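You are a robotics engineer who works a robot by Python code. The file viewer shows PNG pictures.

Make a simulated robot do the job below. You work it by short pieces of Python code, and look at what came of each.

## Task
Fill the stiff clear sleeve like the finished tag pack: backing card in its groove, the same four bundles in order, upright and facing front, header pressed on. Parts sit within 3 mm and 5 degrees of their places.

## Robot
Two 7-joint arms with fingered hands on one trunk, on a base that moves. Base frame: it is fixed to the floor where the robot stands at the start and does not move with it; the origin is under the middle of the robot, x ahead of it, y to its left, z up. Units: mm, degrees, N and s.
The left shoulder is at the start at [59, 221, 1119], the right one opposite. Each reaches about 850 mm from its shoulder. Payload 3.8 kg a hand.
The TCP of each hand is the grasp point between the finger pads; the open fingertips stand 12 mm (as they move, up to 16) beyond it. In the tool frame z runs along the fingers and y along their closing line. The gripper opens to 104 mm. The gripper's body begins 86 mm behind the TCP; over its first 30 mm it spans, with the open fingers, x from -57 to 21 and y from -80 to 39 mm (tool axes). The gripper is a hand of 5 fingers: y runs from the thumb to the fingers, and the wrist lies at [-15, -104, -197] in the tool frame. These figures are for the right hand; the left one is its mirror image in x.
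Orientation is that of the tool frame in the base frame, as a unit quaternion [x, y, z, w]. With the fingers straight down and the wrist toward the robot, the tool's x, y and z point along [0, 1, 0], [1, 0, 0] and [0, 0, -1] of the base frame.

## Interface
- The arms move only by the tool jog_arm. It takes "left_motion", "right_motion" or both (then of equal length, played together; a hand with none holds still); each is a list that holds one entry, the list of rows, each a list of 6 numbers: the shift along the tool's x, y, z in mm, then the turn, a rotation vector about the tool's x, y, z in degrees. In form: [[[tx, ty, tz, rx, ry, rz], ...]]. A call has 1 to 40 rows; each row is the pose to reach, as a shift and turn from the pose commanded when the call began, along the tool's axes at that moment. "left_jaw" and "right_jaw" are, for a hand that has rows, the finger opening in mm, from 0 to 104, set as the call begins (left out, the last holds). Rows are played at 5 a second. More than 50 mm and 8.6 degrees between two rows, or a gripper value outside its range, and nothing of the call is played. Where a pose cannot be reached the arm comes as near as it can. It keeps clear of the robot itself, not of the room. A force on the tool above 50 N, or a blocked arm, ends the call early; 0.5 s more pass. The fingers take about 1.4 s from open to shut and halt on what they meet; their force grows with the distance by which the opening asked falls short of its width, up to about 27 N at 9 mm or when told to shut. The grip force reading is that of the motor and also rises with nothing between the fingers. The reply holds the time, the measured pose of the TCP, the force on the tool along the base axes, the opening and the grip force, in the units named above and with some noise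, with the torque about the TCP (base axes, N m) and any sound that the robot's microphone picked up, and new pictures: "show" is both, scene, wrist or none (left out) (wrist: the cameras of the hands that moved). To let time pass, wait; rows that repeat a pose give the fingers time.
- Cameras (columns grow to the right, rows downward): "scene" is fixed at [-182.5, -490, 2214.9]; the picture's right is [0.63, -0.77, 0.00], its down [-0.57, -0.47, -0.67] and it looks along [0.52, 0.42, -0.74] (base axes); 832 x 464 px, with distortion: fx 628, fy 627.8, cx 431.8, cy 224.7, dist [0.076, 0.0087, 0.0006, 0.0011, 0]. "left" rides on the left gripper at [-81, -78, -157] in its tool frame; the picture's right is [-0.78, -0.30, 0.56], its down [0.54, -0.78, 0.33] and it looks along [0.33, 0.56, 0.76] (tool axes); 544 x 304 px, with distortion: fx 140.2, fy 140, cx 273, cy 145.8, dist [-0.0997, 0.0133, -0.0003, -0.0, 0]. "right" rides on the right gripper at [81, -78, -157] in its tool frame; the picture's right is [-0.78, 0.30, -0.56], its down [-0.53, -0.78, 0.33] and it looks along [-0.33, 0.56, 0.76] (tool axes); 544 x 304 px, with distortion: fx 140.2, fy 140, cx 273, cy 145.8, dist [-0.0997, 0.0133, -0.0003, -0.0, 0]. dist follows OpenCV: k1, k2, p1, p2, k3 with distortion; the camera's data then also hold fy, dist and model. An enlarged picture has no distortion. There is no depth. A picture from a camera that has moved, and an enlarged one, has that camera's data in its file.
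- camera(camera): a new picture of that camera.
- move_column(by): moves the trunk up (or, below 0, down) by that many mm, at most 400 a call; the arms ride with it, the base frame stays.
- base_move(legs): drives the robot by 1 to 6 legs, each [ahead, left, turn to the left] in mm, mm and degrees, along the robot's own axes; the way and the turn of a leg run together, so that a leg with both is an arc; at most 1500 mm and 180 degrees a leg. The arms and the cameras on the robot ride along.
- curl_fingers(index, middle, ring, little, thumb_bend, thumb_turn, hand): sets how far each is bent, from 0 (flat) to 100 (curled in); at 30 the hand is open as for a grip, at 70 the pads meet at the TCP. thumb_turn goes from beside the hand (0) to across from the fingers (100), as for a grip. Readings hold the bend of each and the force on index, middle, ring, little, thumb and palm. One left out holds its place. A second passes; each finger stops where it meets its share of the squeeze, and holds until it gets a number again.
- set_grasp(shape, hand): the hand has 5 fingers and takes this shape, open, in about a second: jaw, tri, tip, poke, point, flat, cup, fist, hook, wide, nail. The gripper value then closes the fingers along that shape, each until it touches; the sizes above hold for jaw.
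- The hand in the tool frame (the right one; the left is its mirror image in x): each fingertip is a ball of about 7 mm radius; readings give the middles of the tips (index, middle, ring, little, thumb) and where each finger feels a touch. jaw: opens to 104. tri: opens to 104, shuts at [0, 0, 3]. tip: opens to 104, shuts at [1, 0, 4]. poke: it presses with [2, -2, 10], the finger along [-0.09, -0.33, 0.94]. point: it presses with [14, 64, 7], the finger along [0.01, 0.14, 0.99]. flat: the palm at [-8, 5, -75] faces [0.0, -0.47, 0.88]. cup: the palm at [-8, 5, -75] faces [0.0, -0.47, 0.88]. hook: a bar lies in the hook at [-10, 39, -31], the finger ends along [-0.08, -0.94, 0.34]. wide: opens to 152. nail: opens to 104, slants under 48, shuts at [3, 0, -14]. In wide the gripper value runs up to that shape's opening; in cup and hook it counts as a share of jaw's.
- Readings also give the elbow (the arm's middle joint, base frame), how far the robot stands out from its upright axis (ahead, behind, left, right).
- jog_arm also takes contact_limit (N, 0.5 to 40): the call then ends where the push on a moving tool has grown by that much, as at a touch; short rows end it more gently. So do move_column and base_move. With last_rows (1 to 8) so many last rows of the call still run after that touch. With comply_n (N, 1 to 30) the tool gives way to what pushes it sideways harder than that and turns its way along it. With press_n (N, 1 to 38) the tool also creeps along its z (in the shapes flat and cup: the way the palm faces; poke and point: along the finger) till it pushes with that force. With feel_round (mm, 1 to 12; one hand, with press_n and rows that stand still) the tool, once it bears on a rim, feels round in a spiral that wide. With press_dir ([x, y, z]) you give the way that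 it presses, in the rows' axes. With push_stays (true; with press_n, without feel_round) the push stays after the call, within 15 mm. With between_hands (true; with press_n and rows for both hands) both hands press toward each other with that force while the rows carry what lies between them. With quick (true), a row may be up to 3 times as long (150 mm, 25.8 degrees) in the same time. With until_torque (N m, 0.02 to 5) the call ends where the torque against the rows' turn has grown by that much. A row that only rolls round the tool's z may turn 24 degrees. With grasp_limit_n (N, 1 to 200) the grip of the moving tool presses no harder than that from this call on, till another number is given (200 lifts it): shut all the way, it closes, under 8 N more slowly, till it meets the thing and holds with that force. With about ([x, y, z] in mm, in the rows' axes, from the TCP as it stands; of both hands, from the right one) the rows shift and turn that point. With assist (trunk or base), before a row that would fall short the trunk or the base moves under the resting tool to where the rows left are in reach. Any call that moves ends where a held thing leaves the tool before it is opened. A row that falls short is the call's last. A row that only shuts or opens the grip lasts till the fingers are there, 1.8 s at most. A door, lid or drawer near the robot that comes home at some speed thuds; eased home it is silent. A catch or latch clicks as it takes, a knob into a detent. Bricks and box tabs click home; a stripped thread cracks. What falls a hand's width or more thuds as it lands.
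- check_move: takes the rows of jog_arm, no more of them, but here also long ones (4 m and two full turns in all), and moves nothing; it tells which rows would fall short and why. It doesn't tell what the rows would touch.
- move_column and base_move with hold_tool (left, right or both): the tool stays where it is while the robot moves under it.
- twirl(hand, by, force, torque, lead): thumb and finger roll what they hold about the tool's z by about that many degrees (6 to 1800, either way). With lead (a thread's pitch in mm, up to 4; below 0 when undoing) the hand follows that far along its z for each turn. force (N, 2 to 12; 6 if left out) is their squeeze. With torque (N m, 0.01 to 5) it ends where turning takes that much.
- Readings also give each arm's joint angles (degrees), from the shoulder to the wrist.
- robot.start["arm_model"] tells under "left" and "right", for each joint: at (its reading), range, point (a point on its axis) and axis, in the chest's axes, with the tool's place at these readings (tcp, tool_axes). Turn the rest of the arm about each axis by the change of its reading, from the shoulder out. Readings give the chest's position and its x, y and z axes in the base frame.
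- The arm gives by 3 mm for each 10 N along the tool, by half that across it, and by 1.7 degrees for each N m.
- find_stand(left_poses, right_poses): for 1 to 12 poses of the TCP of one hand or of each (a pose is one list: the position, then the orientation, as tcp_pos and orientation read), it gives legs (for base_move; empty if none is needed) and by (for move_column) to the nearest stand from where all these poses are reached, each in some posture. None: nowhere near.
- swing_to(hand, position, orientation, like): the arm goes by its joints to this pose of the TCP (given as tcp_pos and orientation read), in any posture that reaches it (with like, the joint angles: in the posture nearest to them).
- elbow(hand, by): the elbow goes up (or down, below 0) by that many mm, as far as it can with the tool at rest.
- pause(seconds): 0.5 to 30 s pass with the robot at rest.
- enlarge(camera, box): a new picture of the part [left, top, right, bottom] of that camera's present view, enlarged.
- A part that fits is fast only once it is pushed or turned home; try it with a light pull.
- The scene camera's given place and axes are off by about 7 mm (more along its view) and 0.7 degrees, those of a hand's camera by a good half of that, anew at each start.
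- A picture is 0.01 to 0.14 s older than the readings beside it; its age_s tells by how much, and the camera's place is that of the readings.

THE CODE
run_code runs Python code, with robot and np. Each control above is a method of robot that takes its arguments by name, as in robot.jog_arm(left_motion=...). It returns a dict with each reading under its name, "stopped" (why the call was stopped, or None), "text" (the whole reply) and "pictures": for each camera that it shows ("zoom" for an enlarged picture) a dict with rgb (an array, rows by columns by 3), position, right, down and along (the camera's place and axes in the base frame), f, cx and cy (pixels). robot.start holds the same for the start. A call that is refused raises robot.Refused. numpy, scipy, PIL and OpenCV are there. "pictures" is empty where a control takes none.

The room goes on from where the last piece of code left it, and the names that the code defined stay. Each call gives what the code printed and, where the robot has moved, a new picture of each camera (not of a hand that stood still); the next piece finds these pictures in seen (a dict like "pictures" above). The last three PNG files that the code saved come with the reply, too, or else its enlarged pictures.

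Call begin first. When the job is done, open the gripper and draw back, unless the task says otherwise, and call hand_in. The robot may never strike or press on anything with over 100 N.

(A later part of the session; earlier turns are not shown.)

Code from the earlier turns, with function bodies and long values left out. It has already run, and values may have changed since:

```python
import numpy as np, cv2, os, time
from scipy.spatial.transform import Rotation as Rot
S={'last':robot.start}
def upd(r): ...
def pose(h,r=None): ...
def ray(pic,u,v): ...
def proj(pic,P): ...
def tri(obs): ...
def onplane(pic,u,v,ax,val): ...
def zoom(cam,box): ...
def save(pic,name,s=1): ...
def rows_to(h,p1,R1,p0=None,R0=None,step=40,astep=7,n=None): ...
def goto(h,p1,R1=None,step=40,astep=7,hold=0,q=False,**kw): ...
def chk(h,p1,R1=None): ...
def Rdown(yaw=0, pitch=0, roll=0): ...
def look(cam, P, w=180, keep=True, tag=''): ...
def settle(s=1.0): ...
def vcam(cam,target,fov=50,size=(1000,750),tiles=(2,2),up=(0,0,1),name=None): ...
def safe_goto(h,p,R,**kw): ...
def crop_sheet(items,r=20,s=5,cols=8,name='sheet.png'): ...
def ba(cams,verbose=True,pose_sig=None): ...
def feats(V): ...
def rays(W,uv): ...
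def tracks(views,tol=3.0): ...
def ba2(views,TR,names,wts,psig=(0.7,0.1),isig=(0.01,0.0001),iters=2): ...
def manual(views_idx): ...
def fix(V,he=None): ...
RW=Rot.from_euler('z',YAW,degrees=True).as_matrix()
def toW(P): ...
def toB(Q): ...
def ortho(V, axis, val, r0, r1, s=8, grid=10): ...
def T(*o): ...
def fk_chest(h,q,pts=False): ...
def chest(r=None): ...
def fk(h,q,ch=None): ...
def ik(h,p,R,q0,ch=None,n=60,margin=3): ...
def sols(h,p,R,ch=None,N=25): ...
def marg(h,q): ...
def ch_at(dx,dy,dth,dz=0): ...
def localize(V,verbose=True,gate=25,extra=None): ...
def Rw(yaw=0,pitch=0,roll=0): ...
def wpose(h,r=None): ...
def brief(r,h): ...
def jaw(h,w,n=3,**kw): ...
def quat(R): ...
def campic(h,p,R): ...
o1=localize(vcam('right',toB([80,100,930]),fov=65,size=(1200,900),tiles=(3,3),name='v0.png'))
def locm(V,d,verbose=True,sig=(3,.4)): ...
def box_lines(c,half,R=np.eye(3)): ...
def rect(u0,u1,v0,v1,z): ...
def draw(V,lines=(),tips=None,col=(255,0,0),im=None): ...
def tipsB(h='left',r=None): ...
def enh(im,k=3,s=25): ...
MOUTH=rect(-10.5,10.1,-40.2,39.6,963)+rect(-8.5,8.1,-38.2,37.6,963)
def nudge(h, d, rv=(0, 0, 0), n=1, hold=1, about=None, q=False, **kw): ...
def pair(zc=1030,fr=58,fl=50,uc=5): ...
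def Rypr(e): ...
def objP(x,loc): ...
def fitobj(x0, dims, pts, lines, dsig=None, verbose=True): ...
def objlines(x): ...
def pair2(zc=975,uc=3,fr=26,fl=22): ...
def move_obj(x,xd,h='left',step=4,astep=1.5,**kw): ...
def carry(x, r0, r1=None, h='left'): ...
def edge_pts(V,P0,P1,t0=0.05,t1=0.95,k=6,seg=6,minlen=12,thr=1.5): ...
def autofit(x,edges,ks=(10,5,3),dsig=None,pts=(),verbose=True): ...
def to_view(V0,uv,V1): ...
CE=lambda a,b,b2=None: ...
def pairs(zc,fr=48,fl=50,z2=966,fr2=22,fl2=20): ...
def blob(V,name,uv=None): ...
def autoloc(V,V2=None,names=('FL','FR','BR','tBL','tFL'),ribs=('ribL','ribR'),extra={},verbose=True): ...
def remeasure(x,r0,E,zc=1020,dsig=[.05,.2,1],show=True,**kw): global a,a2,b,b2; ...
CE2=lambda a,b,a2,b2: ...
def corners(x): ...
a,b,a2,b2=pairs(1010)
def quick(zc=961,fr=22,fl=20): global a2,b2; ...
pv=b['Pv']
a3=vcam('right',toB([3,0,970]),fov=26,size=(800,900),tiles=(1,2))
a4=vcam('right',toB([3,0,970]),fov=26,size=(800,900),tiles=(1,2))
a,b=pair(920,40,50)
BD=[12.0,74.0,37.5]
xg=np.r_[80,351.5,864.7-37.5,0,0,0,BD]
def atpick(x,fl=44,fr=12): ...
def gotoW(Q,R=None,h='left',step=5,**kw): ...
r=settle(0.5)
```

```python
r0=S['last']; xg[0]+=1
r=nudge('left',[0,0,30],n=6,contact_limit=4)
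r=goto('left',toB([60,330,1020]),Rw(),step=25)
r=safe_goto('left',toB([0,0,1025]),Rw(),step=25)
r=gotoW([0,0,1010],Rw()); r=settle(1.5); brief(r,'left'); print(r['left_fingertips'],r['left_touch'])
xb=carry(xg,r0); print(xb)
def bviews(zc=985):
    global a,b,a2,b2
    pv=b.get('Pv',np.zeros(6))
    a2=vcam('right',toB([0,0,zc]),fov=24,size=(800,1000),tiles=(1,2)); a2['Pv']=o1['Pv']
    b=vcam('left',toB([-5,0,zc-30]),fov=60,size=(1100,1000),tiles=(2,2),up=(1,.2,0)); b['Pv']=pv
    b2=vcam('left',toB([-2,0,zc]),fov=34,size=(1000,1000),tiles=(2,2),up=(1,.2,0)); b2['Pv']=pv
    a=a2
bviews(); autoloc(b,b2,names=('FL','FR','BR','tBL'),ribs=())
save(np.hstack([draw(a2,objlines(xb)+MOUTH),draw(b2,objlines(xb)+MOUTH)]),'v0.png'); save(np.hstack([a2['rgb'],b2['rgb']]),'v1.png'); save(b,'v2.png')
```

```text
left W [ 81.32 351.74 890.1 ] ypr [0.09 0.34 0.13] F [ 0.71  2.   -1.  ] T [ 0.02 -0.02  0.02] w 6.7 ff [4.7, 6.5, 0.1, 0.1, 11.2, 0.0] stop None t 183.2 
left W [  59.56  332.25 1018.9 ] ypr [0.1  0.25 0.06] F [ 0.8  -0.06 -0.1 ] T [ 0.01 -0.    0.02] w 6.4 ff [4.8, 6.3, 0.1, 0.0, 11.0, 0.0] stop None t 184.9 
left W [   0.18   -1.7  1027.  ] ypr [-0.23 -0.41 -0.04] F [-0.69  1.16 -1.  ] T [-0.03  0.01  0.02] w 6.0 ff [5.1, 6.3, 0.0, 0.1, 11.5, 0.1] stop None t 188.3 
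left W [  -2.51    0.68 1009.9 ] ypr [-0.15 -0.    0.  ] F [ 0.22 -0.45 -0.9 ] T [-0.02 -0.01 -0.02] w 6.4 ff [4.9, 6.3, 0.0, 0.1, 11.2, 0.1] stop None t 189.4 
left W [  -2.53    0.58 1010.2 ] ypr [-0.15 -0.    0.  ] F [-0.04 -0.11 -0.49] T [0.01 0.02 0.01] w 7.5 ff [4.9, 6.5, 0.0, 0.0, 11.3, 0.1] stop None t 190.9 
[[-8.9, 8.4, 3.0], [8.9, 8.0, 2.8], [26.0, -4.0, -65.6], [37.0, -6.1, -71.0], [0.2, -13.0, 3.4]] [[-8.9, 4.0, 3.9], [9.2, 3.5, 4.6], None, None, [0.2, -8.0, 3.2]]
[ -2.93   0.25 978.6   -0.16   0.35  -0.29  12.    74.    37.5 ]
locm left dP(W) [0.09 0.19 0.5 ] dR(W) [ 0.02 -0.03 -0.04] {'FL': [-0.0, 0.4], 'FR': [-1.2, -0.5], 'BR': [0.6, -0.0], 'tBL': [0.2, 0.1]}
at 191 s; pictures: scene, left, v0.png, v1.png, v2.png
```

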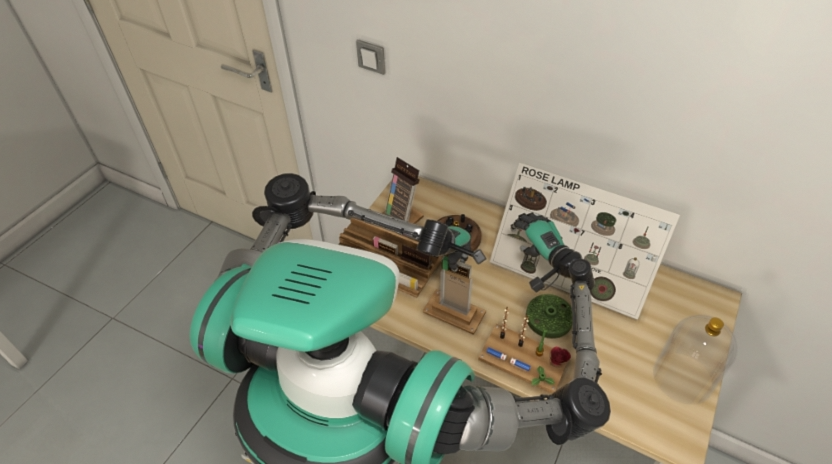

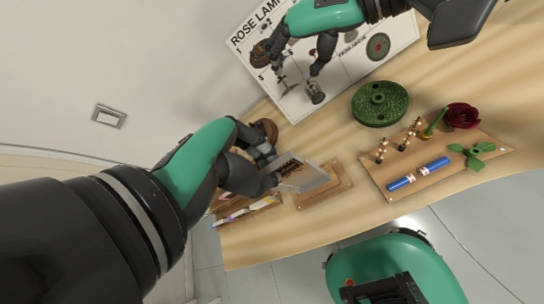

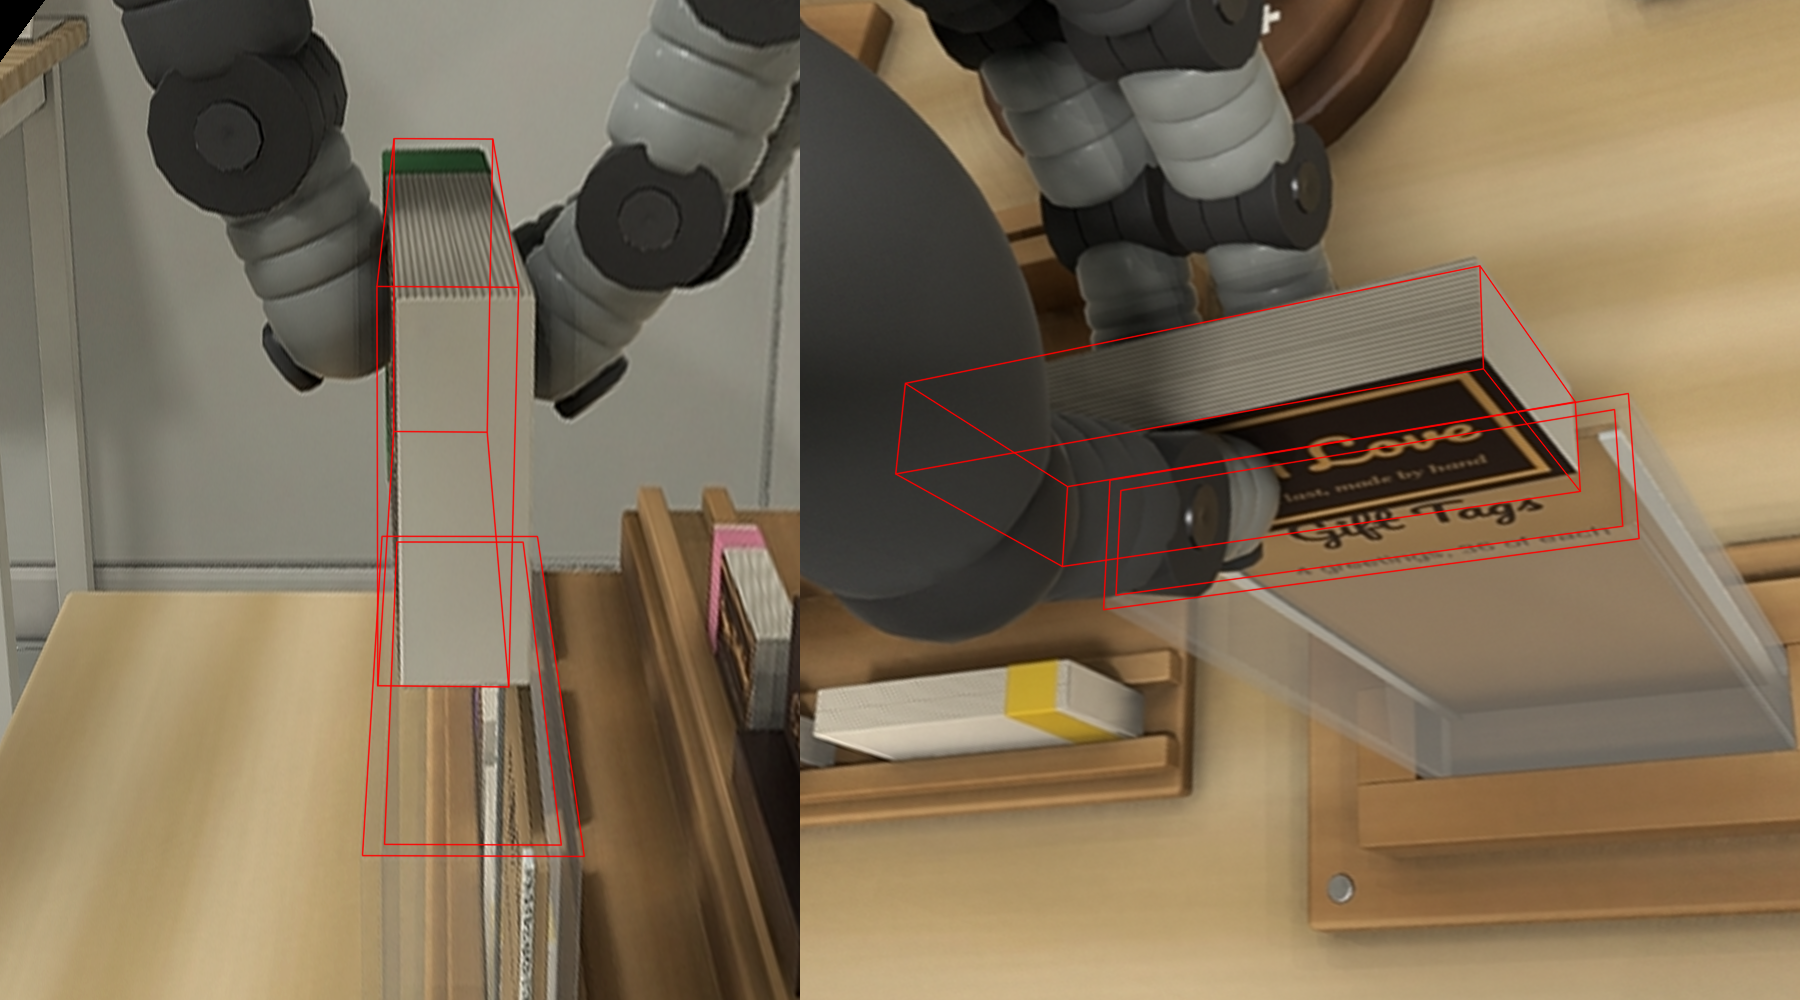

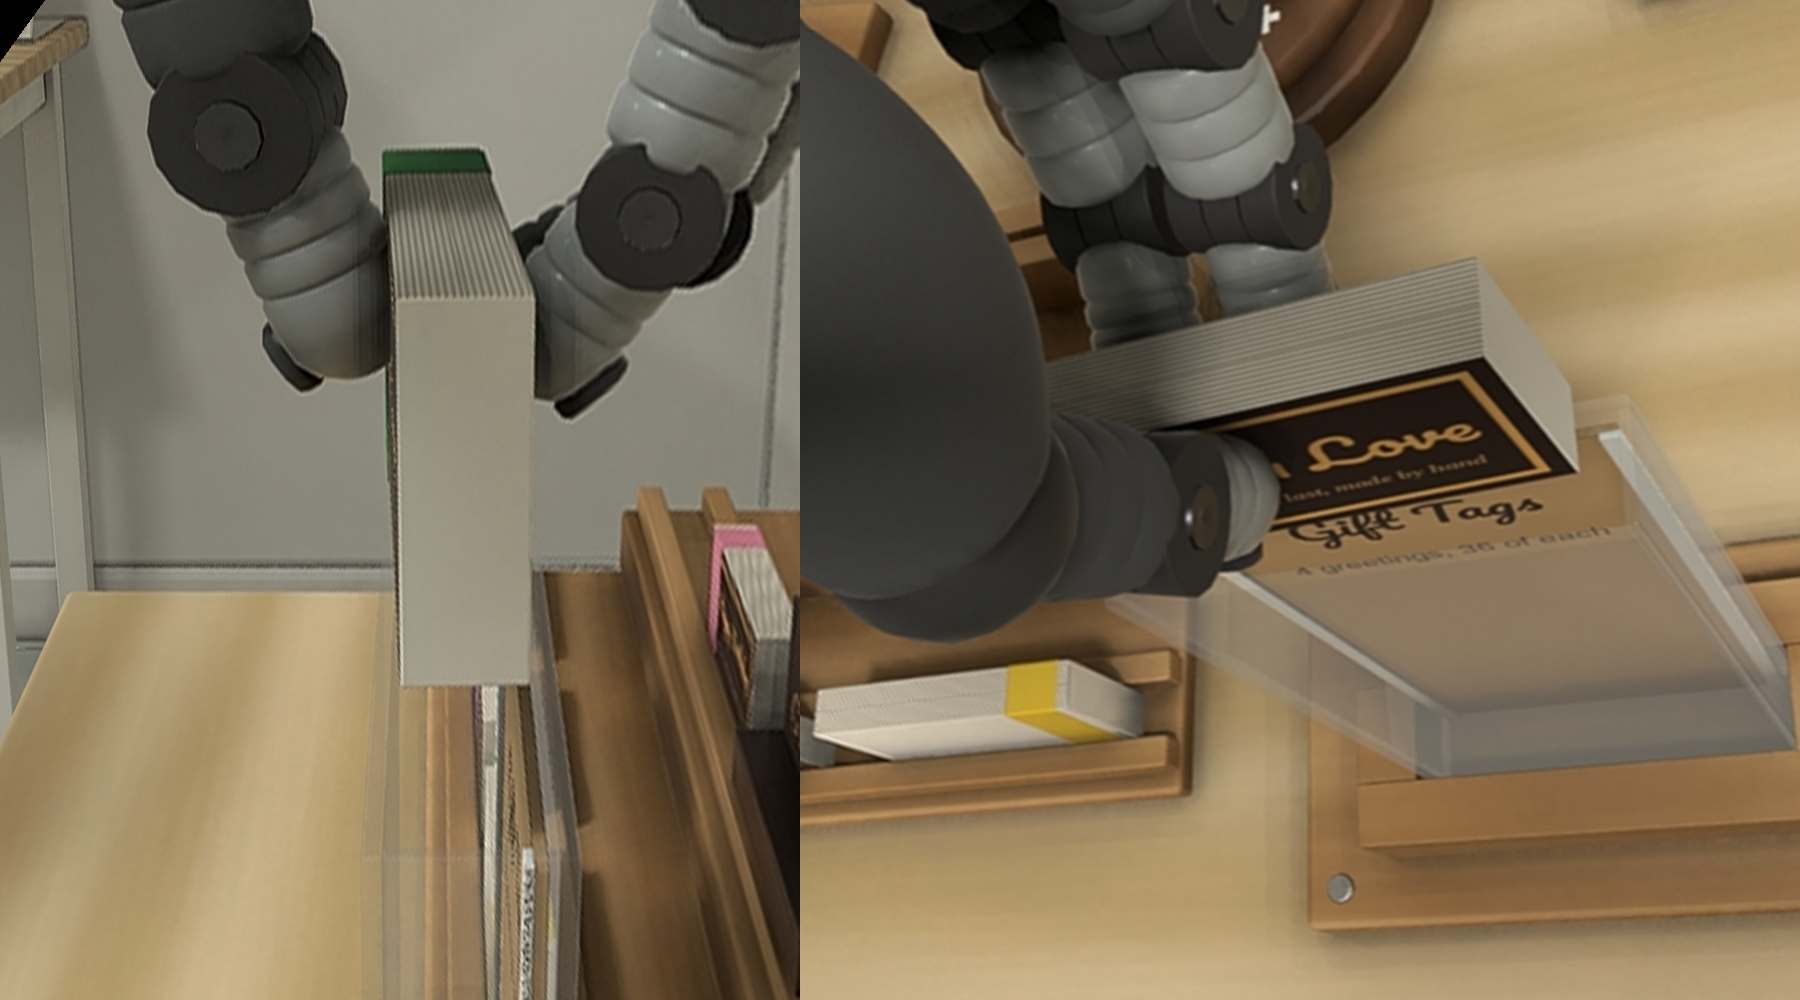

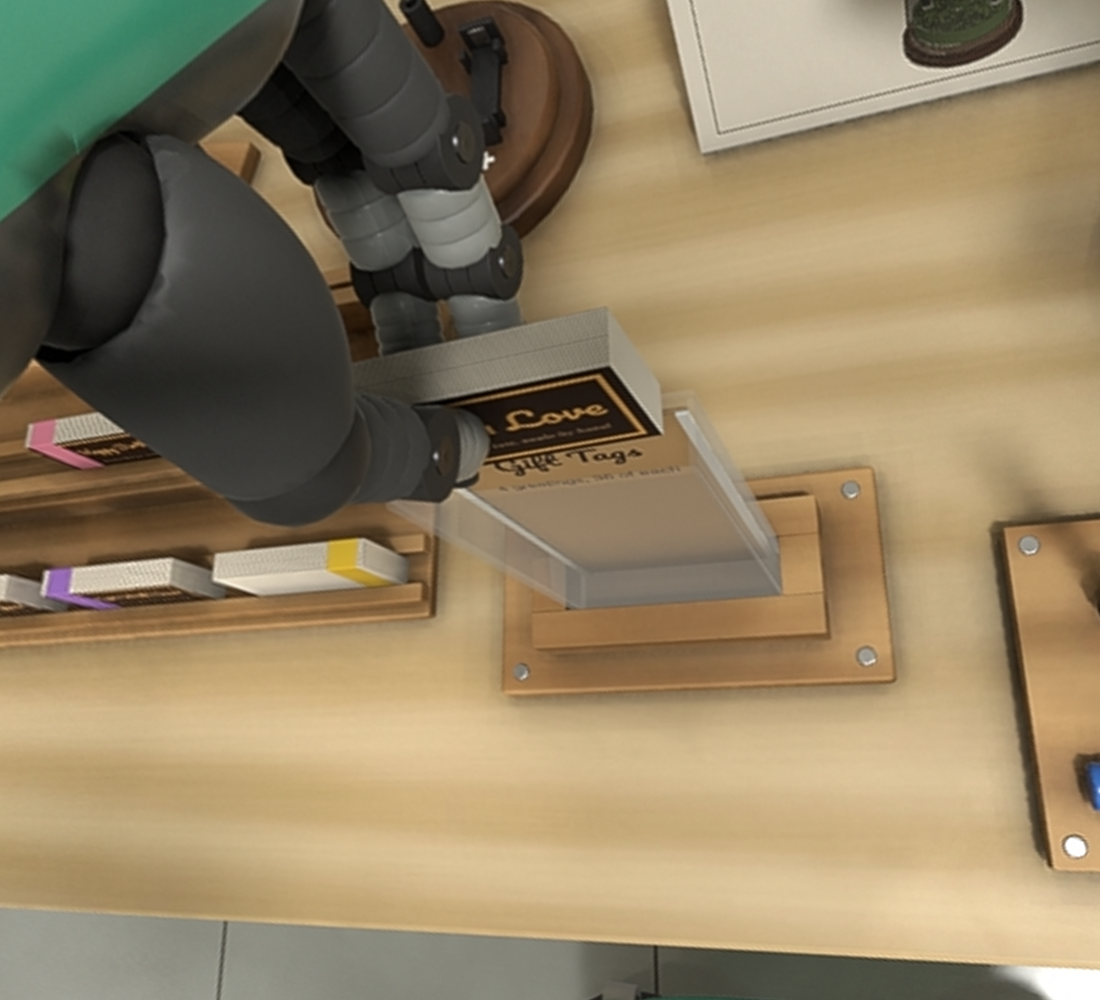

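```python
def BE(a2,b2):
    return [(a2,(-1,-1,0),(1,-1,0),.1,.9),(a2,(1,-1,0),(1,-1,1),.05,.6),(a2,(1,-1,1),(1,1,1),.25,.7),(a2,(-1,-1,0),(-1,-1,1),.05,.95),(a2,(-1,-1,1),(-1,1,1),.05,.7),
            (b2,(-1,-1,0),(-1,1,0),.02,.5),(b2,(-1,-1,1),(-1,1,1),.02,.42),(b2,(1,-1,1),(1,1,1),.02,.6),(b2,(-1,-1,0),(-1,-1,1),.05,.95),(b2,(1,-1,0),(1,-1,1),.05,.95)]
pts=[(a2,(-1,-1,1),(398,298)),(a2,(1,-1,1),(535,297)),(a2,(-1,-1,0),(402,685)),(a2,(1,-1,0),(529,685)),
     (b2,(1,-1,1),(675,257)),(b2,(-1,-1,1),(684,358)),(b2,(-1,-1,0),(778,470)),(b2,(1,-1,0),(771,382))]
xb=fitobj(xb[:6],BD,pts,[(b2,(1,-1,1),(1,1,1),[(293,349)]),(b2,(-1,-1,1),(-1,1,1),[(360,424)]),(b2,(-1,-1,0),(-1,1,0),[(478,528)]),(a2,(1,-1,1),(1,1,1),[(492,174)])],dsig=[1,.01,2])
xb=autofit(xb,BE(a2,b2),ks=(4,3),pts=pts[:2],dsig=[1,.01,2])
save(np.hstack([draw(a2,objlines(xb)+MOUTH),draw(b2,objlines(xb)+MOUTH)]),'v0.png')
```

```text
obj bottom [ -1.8    0.33 978.38] yaw,pitch(top ahead),roll(top right) [ 1.57 -0.48 -0.86] dims [11.68 74.   36.31] 
 sd [0.09 0.1  0.11 0.12 0.11 0.19 0.06 0.01 0.1 ] 
 res [ 0.4  0.2  0.6 -1.   1.5  0.1  1.9 -2.1  1.3  0.8 -0.6 -1.2  1.3  2.3  0.3  3.9  0.8  2.4 -0.7 -1.8]
obj bottom [ -2.05   0.32 978.47] yaw,pitch(top ahead),roll(top right) [ 1.57 -0.42 -0.64] dims [11.64 74.   36.42] 
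 sd [0.06 0.07 0.09 0.08 0.08 0.17 0.03 0.01 0.07] 
 res [-1.9 -0.2 -2.1 -1.2 -0.6 -0.2  0.2  0.5  2.2 -0.   0.4  2.   1.5 -1.3 -1.7 -1.8  0.   1.6 -1.3 -1.8 -1.8 -2.  -0.9 -1.2 -1.3 -1.  -1.1 -1.3 -1.5 -2.1  2.
  1.1  0.4  2.1  1.6  1.4  1.1  0.4 -0.2  1.6  1.2  0.7  0.3 -0.2 -0.6  0.9  0.7  0.9  0.4  0.4  0.6 -0.7 -0.6 -0.5 -0.4 -0.2 -0.1 -0.1 -0.1  0.1  0.1  0.3
  0.3]
at 191 s; pictures: v0.png
```

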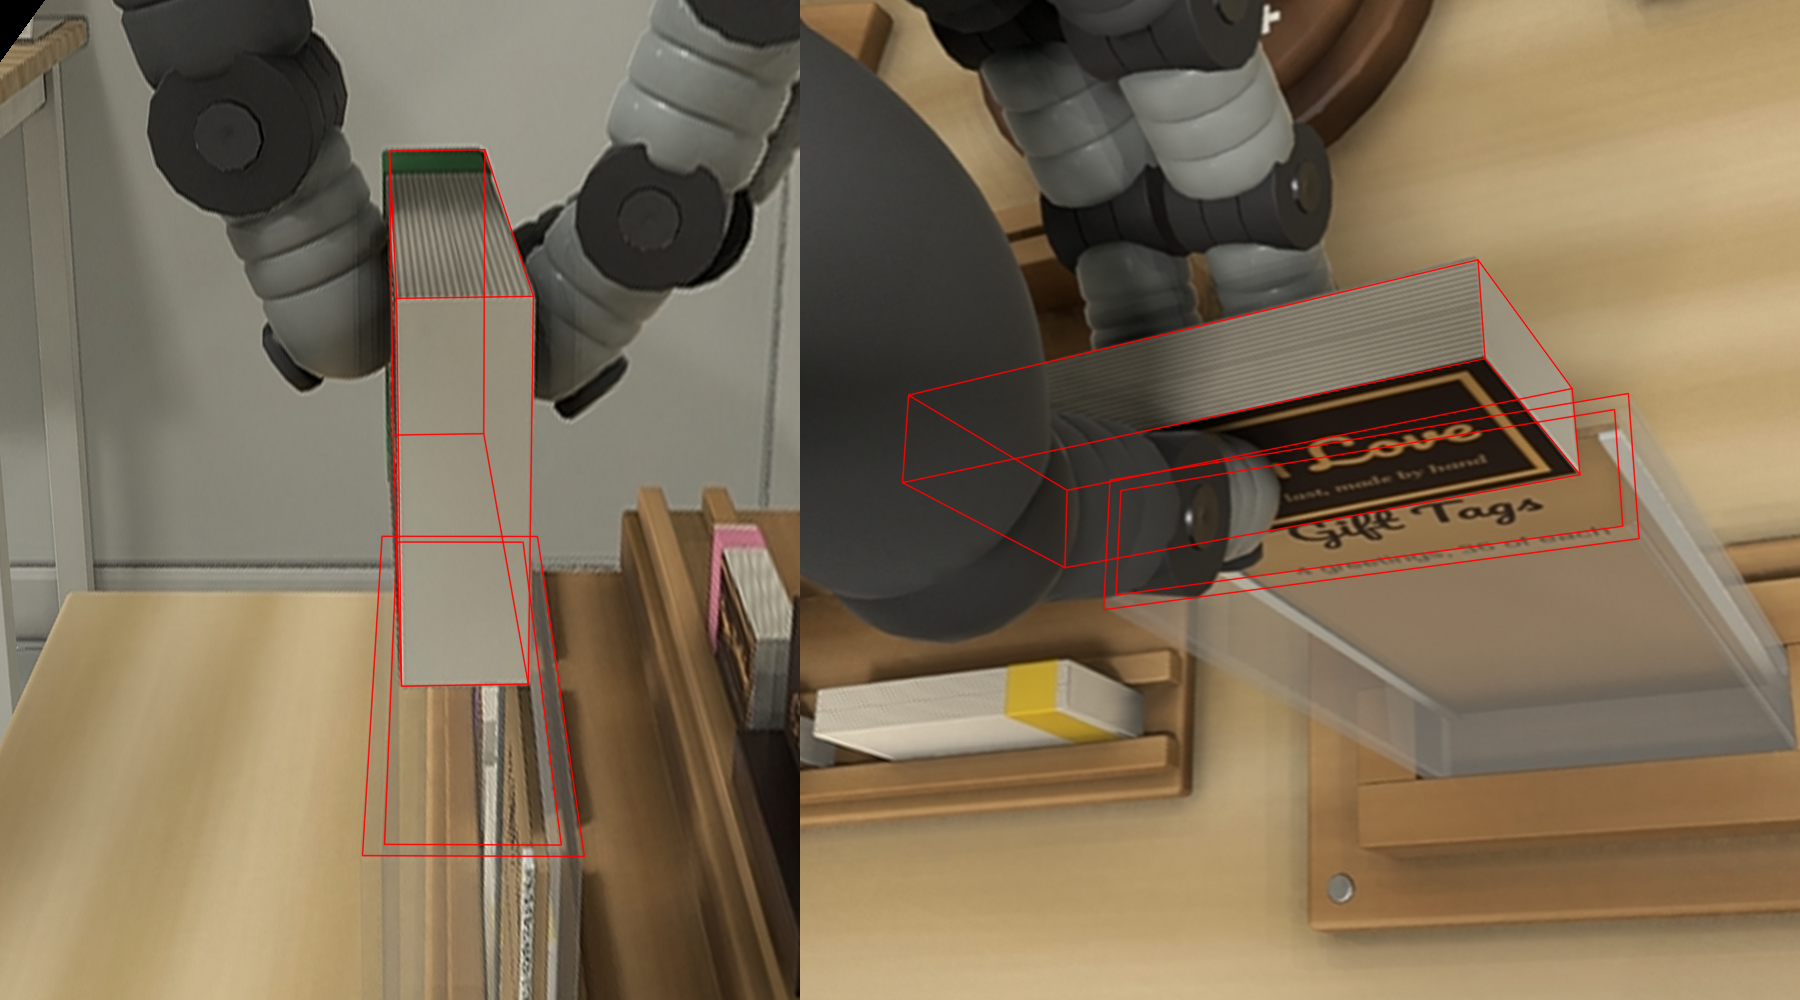

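```python
BD=[11.65,74.0,36.4]
def camRT(V):
    W=fix(V); dR=np.array([W['right'],W['down'],W['along']]).T@np.array([V['right'],V['down'],V['along']]); return W['position'],dR@V['Rc']
def carry_cam(x,V0,V1):
    p0,R0=camRT(V0); p1,R1=camRT(V1); dR=R1@R0.T
    P=toW(p1+dR@(toB(x[:3])-p0)); e=Rot.from_matrix(RW.T@dR@RW@Rypr(x[3:6])).as_euler('ZYX',degrees=True)
    return np.r_[P,e,x[6:]]
_fit=fitobj
def bmeasure(x,zc=978,ks=(9,5,3),E=None,show=True):
    V0=b; bviews(zc); autoloc(b,b2,names=('FL','FR','BR','tBL'),ribs=(),verbose=False)
    xp=carry_cam(x,V0,b); xp[6:]=x[6:]
    x=autofit(xp,(E or BE)(a2,b2),ks=ks,dsig=[.02,.01,.05],verbose=False)
    c=corners(x); print('pred',xp[:6],'\nfit ',x[:6],'right corner',c[0],'left corner',c[1])
    if show: save(np.hstack([draw(a2,objlines(x)+MOUTH),draw(b2,objlines(x)+MOUTH)]),'v0.png')
    return x
r=move_obj(xb,np.r_[-1.2,3.5,968.5,0,0,4],contact_limit=1.5,step=3,astep=1); r=settle(1); brief(r,'left')
xb=bmeasure(xb)
```

```text
left W [  0.    1.5 999.3] ypr [-1.43 -0.49  4.68] F [1.69 0.27 0.1 ] T [-0.01  0.01  0.01] w 7.5 ff [4.9, 6.5, 0.0, 0.0, 11.5, 0.0] stop None t 192.4 
left W [  0.    1.5 999.5] ypr [-1.26 -0.48  4.68] F [ 0.07 -0.05 -0.14] T [-0.   -0.01  0.01] w 7.5 ff [4.8, 6.5, 0.1, 0.0, 11.4, 0.0] stop None t 193.4 
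pred [ -1.16   3.09 968.69   0.38  -0.17   4.01] 
fit  [ -0.49   3.54 968.77   0.48  -1.1    4.61] right corner [ -0.13 -33.34 965.79] left corner [ -0.86  40.42 971.74]
at 193 s; pictures: scene, left, v0.png
```

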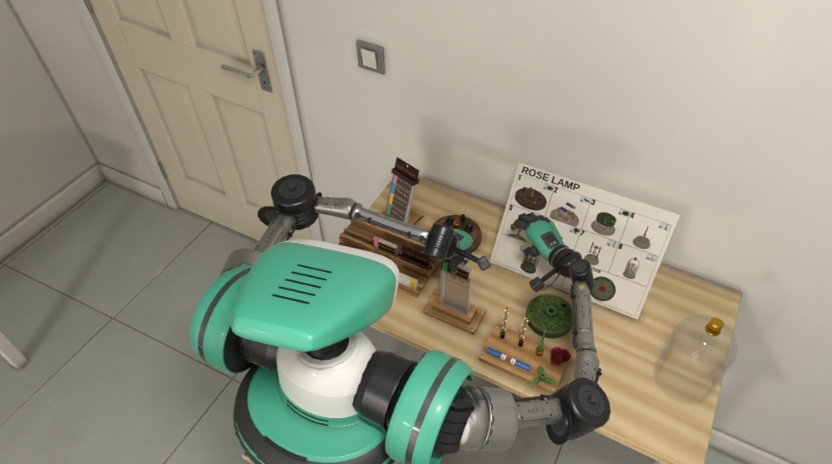

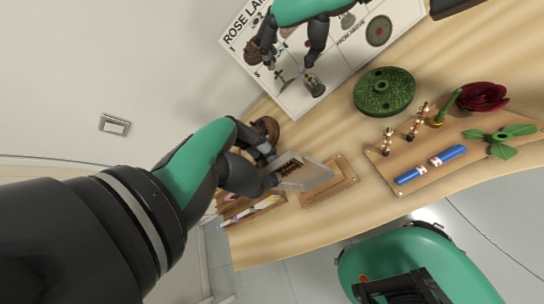

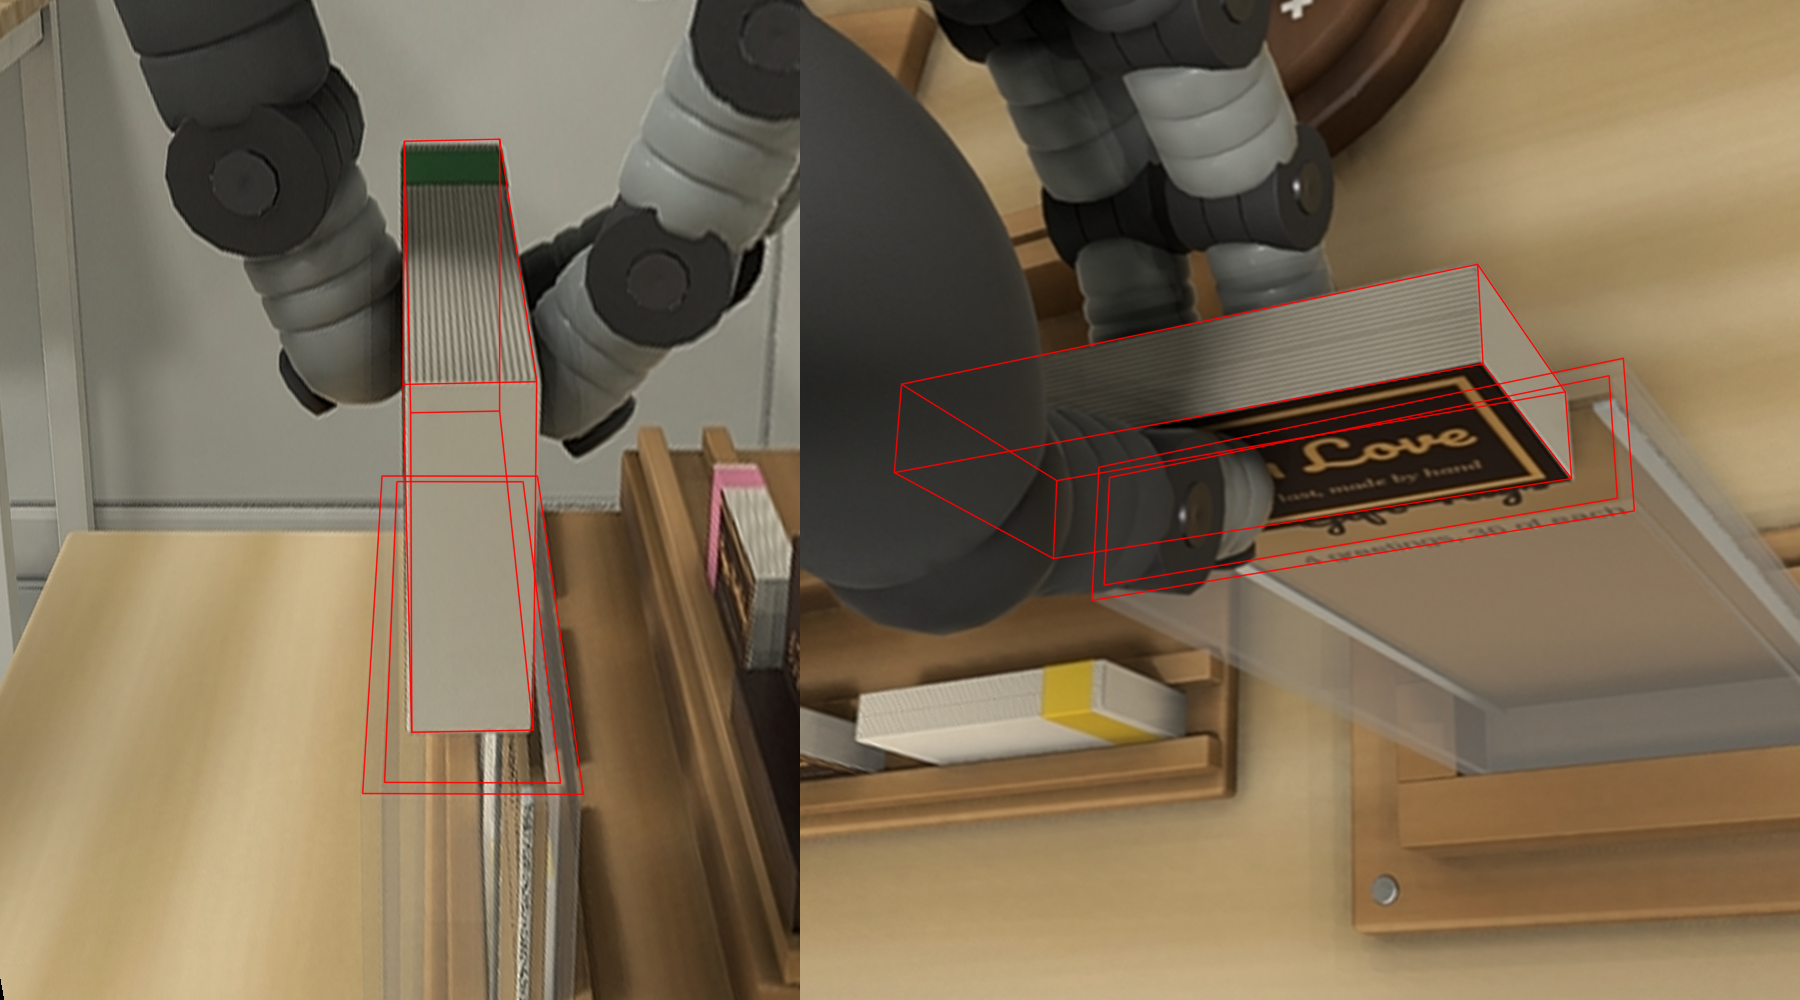

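```python
r=move_obj(xb,np.r_[-1.3,3.5,963.2,0.1,-0.3,4.6],contact_limit=1.5,step=1.5,astep=1); r=settle(0.5)
xb=bmeasure(xb,972,show=False)
c=corners(xb)
if c[0,2]<962.3 and c[1,2]>963.8:
    r=nudge('left',[-2.9-xb[0],0,0],n=2,contact_limit=1.5)
    r=nudge('left',[0,-38.6-c[0,1],0],n=4,contact_limit=1.5); r=settle(0.5)
    xb=bmeasure(xb,972); save(np.hstack([a2['rgb'],b2['rgb']]),'v1.png')
```

```text
left W [ -1.84   1.46 994.4 ] ypr [-1.89 -0.93  4.47] F [-0.04  0.31  0.1 ] T [0.   0.01 0.02] w 7.5 ff [4.9, 6.5, 0.0, 0.0, 11.4, 0.0] stop None t 194.6 
pred [ -1.36   3.41 963.6   -0.03  -0.6    4.32] 
fit  [ -1.5    3.38 963.53   0.01  -0.51   4.39] right corner [ -1.47 -33.52 960.7 ] left corner [ -1.53  40.27 966.36]
left W [ -2.21   0.11 993.7 ] ypr [-1.89 -0.93  4.47] F [ 0.35 -0.27 -0.5 ] T [-0.02  0.04 -0.01] w 7.5 ff [5.0, 6.4, 0.0, 0.0, 11.5, 0.0] stop None t 195.9 
left W [ -1.9   -3.93 995.4 ] ypr [-1.82 -0.93  4.47] F [-0.41  1.    0.5 ] T [ 0.05 -0.    0.  ] w 7.5 ff [4.8, 6.5, 0.0, 0.1, 11.3, 0.1] stop None t 197.1 
pred [ -2.1   -1.69 963.62   0.03  -0.43   4.45] 
fit  [ -2.58  -1.77 964.39   0.08  -0.35   4.58] right corner [ -2.51 -38.65 961.44] left corner [ -2.65  35.12 967.34]
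at 198 s; pictures: scene, left, v0.png, v1.png
```

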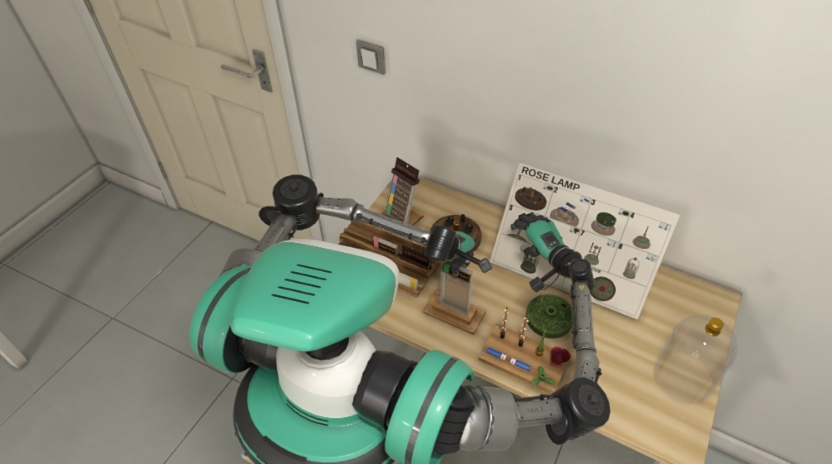

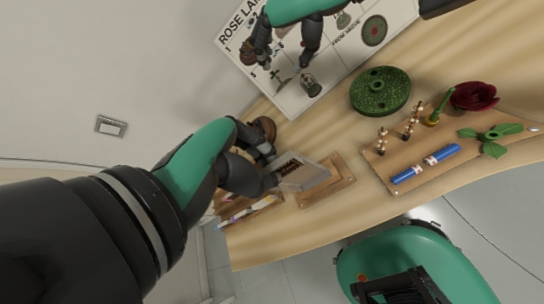

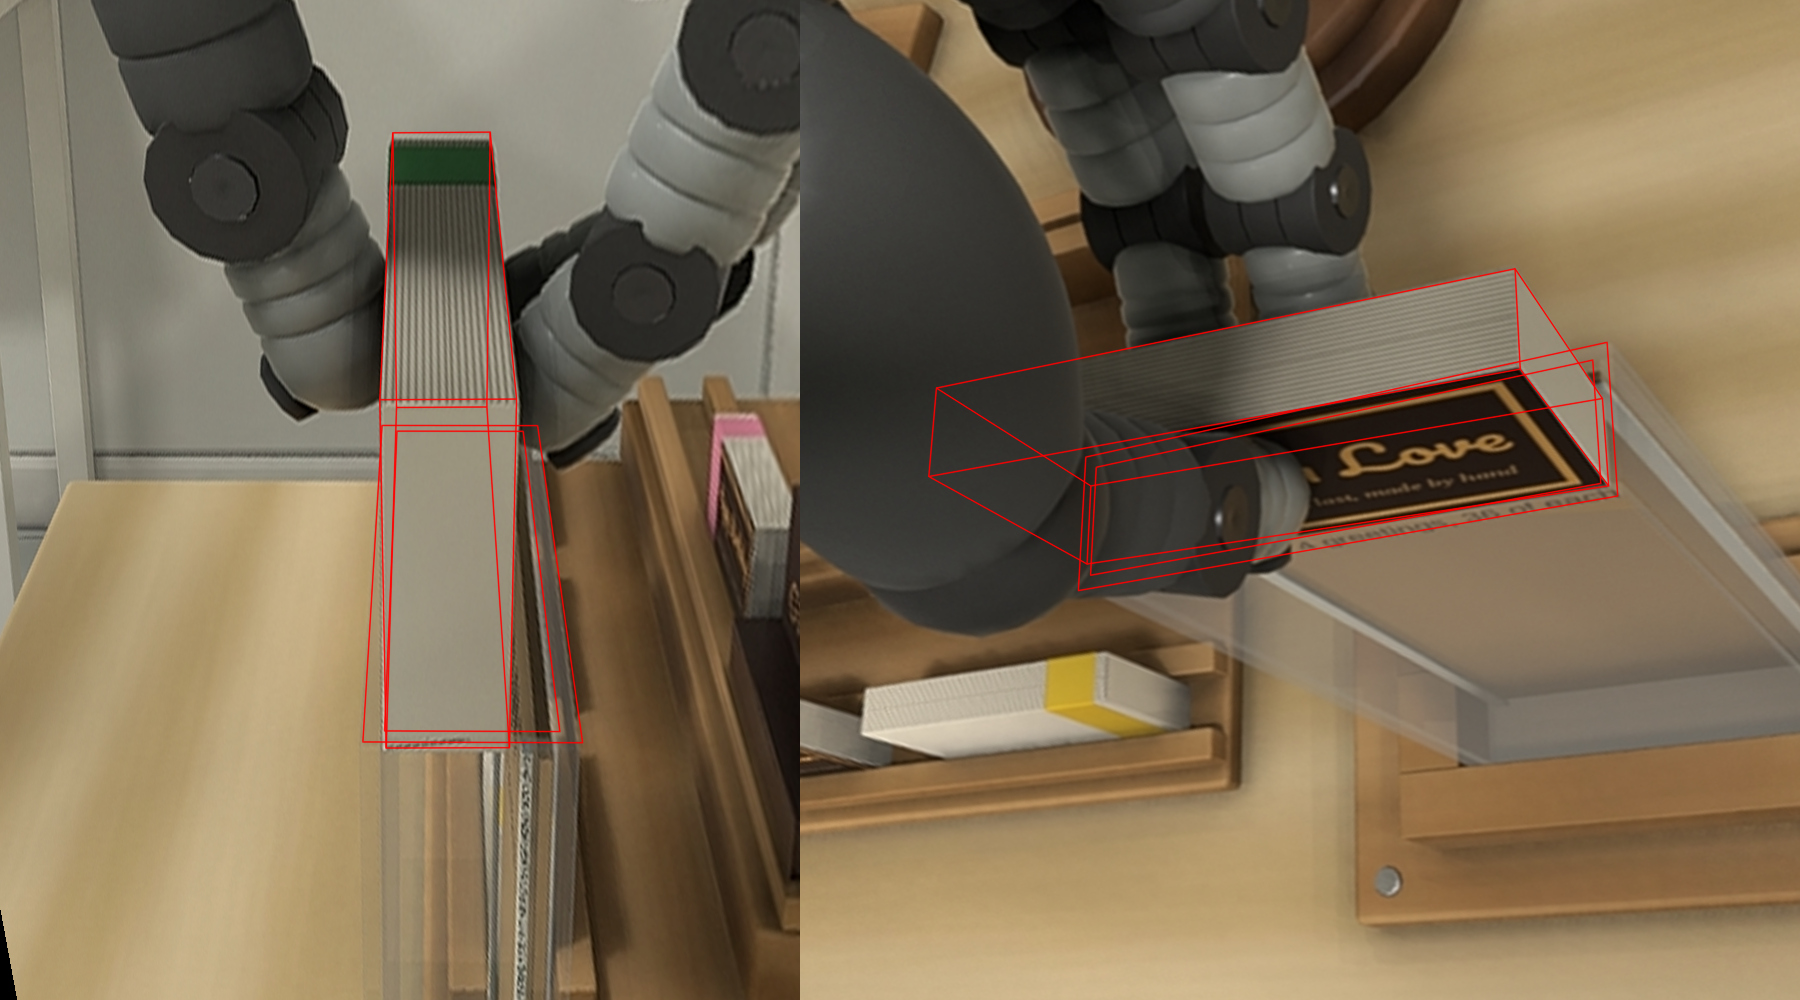

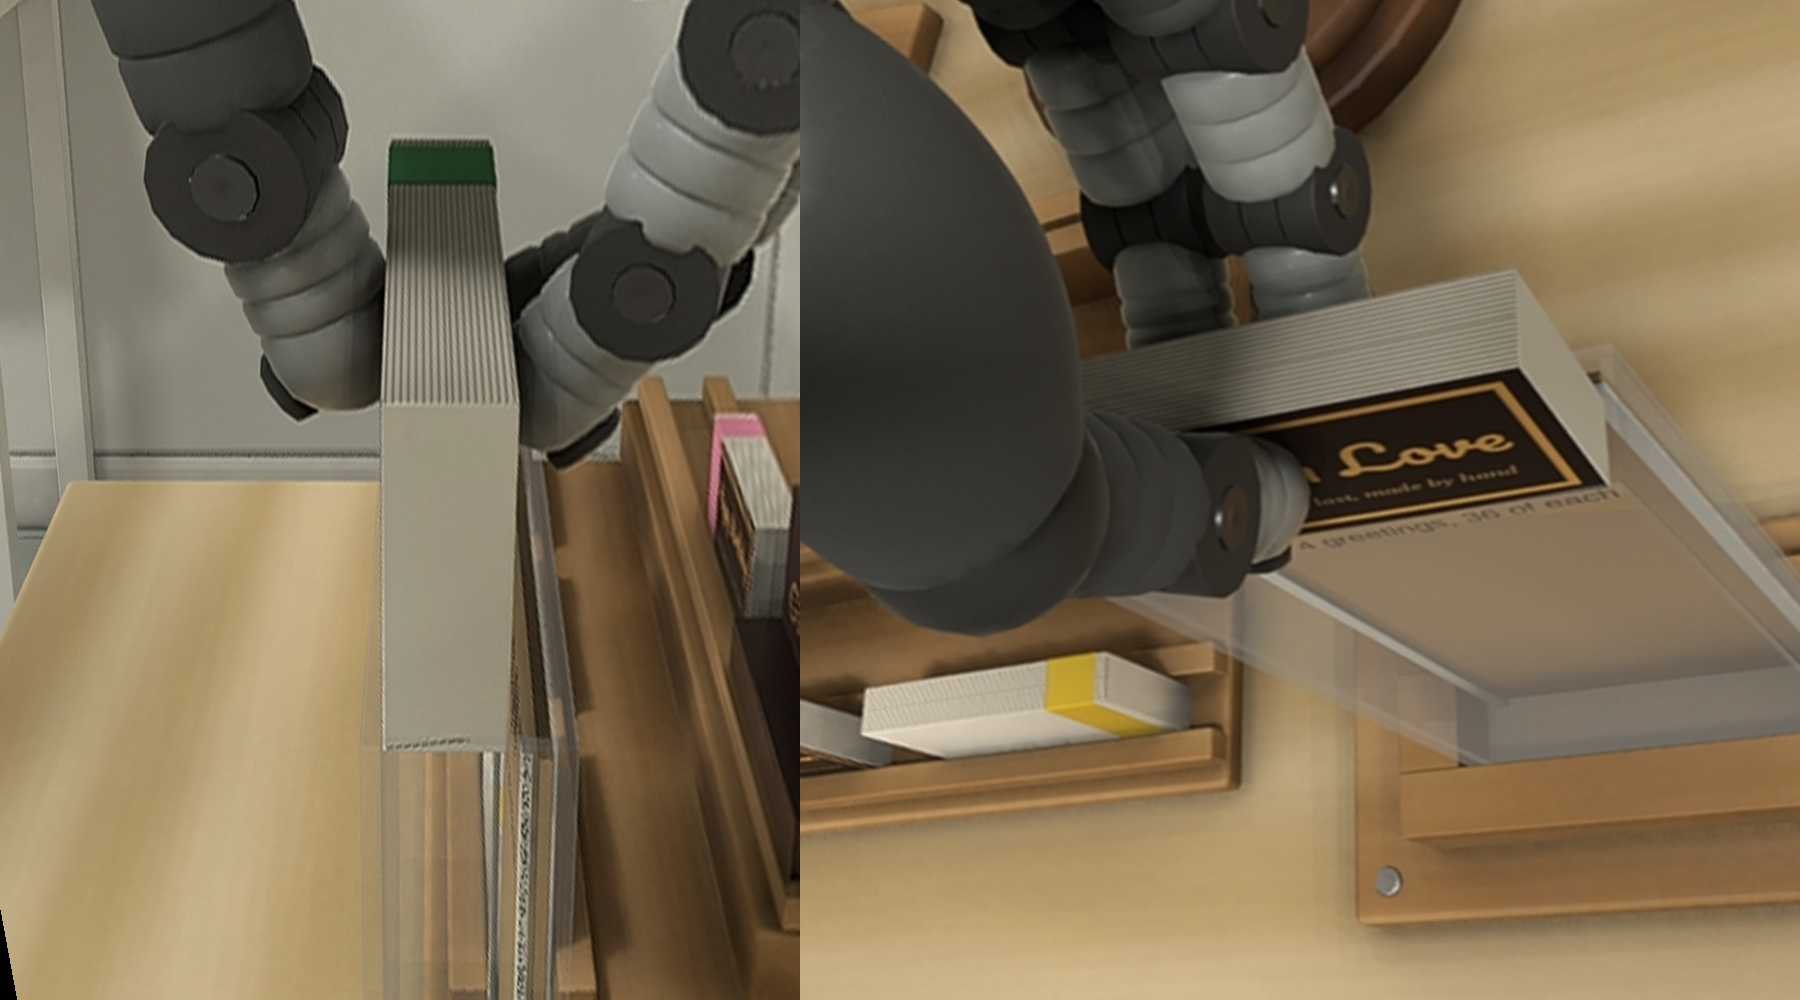

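```python
c=corners(xb); tq=toW(pose('left')[0])
r=nudge('left',[0,0.5,-4],rv=[-2.5,0,0],about=c[0]-tq,n=6,contact_limit=1.5); r=settle(0.5); brief(r,'left')
xb=bmeasure(xb,968); save(np.hstack([a2['rgb'],b2['rgb']]),'v1.png')
```

```text
left W [ -2.17  -2.25 989.4 ] ypr [-2.   -0.97  2.03] F [-0.61  0.02 -0.8 ] T [ 0.01 -0.01 -0.06] w 7.6 ff [4.8, 6.5, 0.1, 0.0, 11.4, 0.0] stop None t 199.3 
left W [ -2.15  -2.15 989.4 ] ypr [-2.   -0.97  2.03] F [0.   0.11 0.37] T [-0.02 -0.01 -0.01] w 7.6 ff [4.8, 6.7, 0.0, 0.0, 11.5, 0.0] stop None t 199.8 
pred [ -2.88  -0.72 958.38   0.05  -0.15   2.03] 
fit  [ -2.75  -0.74 957.61  -0.2    0.01   1.83] right corner [ -2.88 -37.72 956.43] left corner [ -2.62  36.24 958.79]
at 200 s; pictures: scene, left, v0.png, v1.png
```

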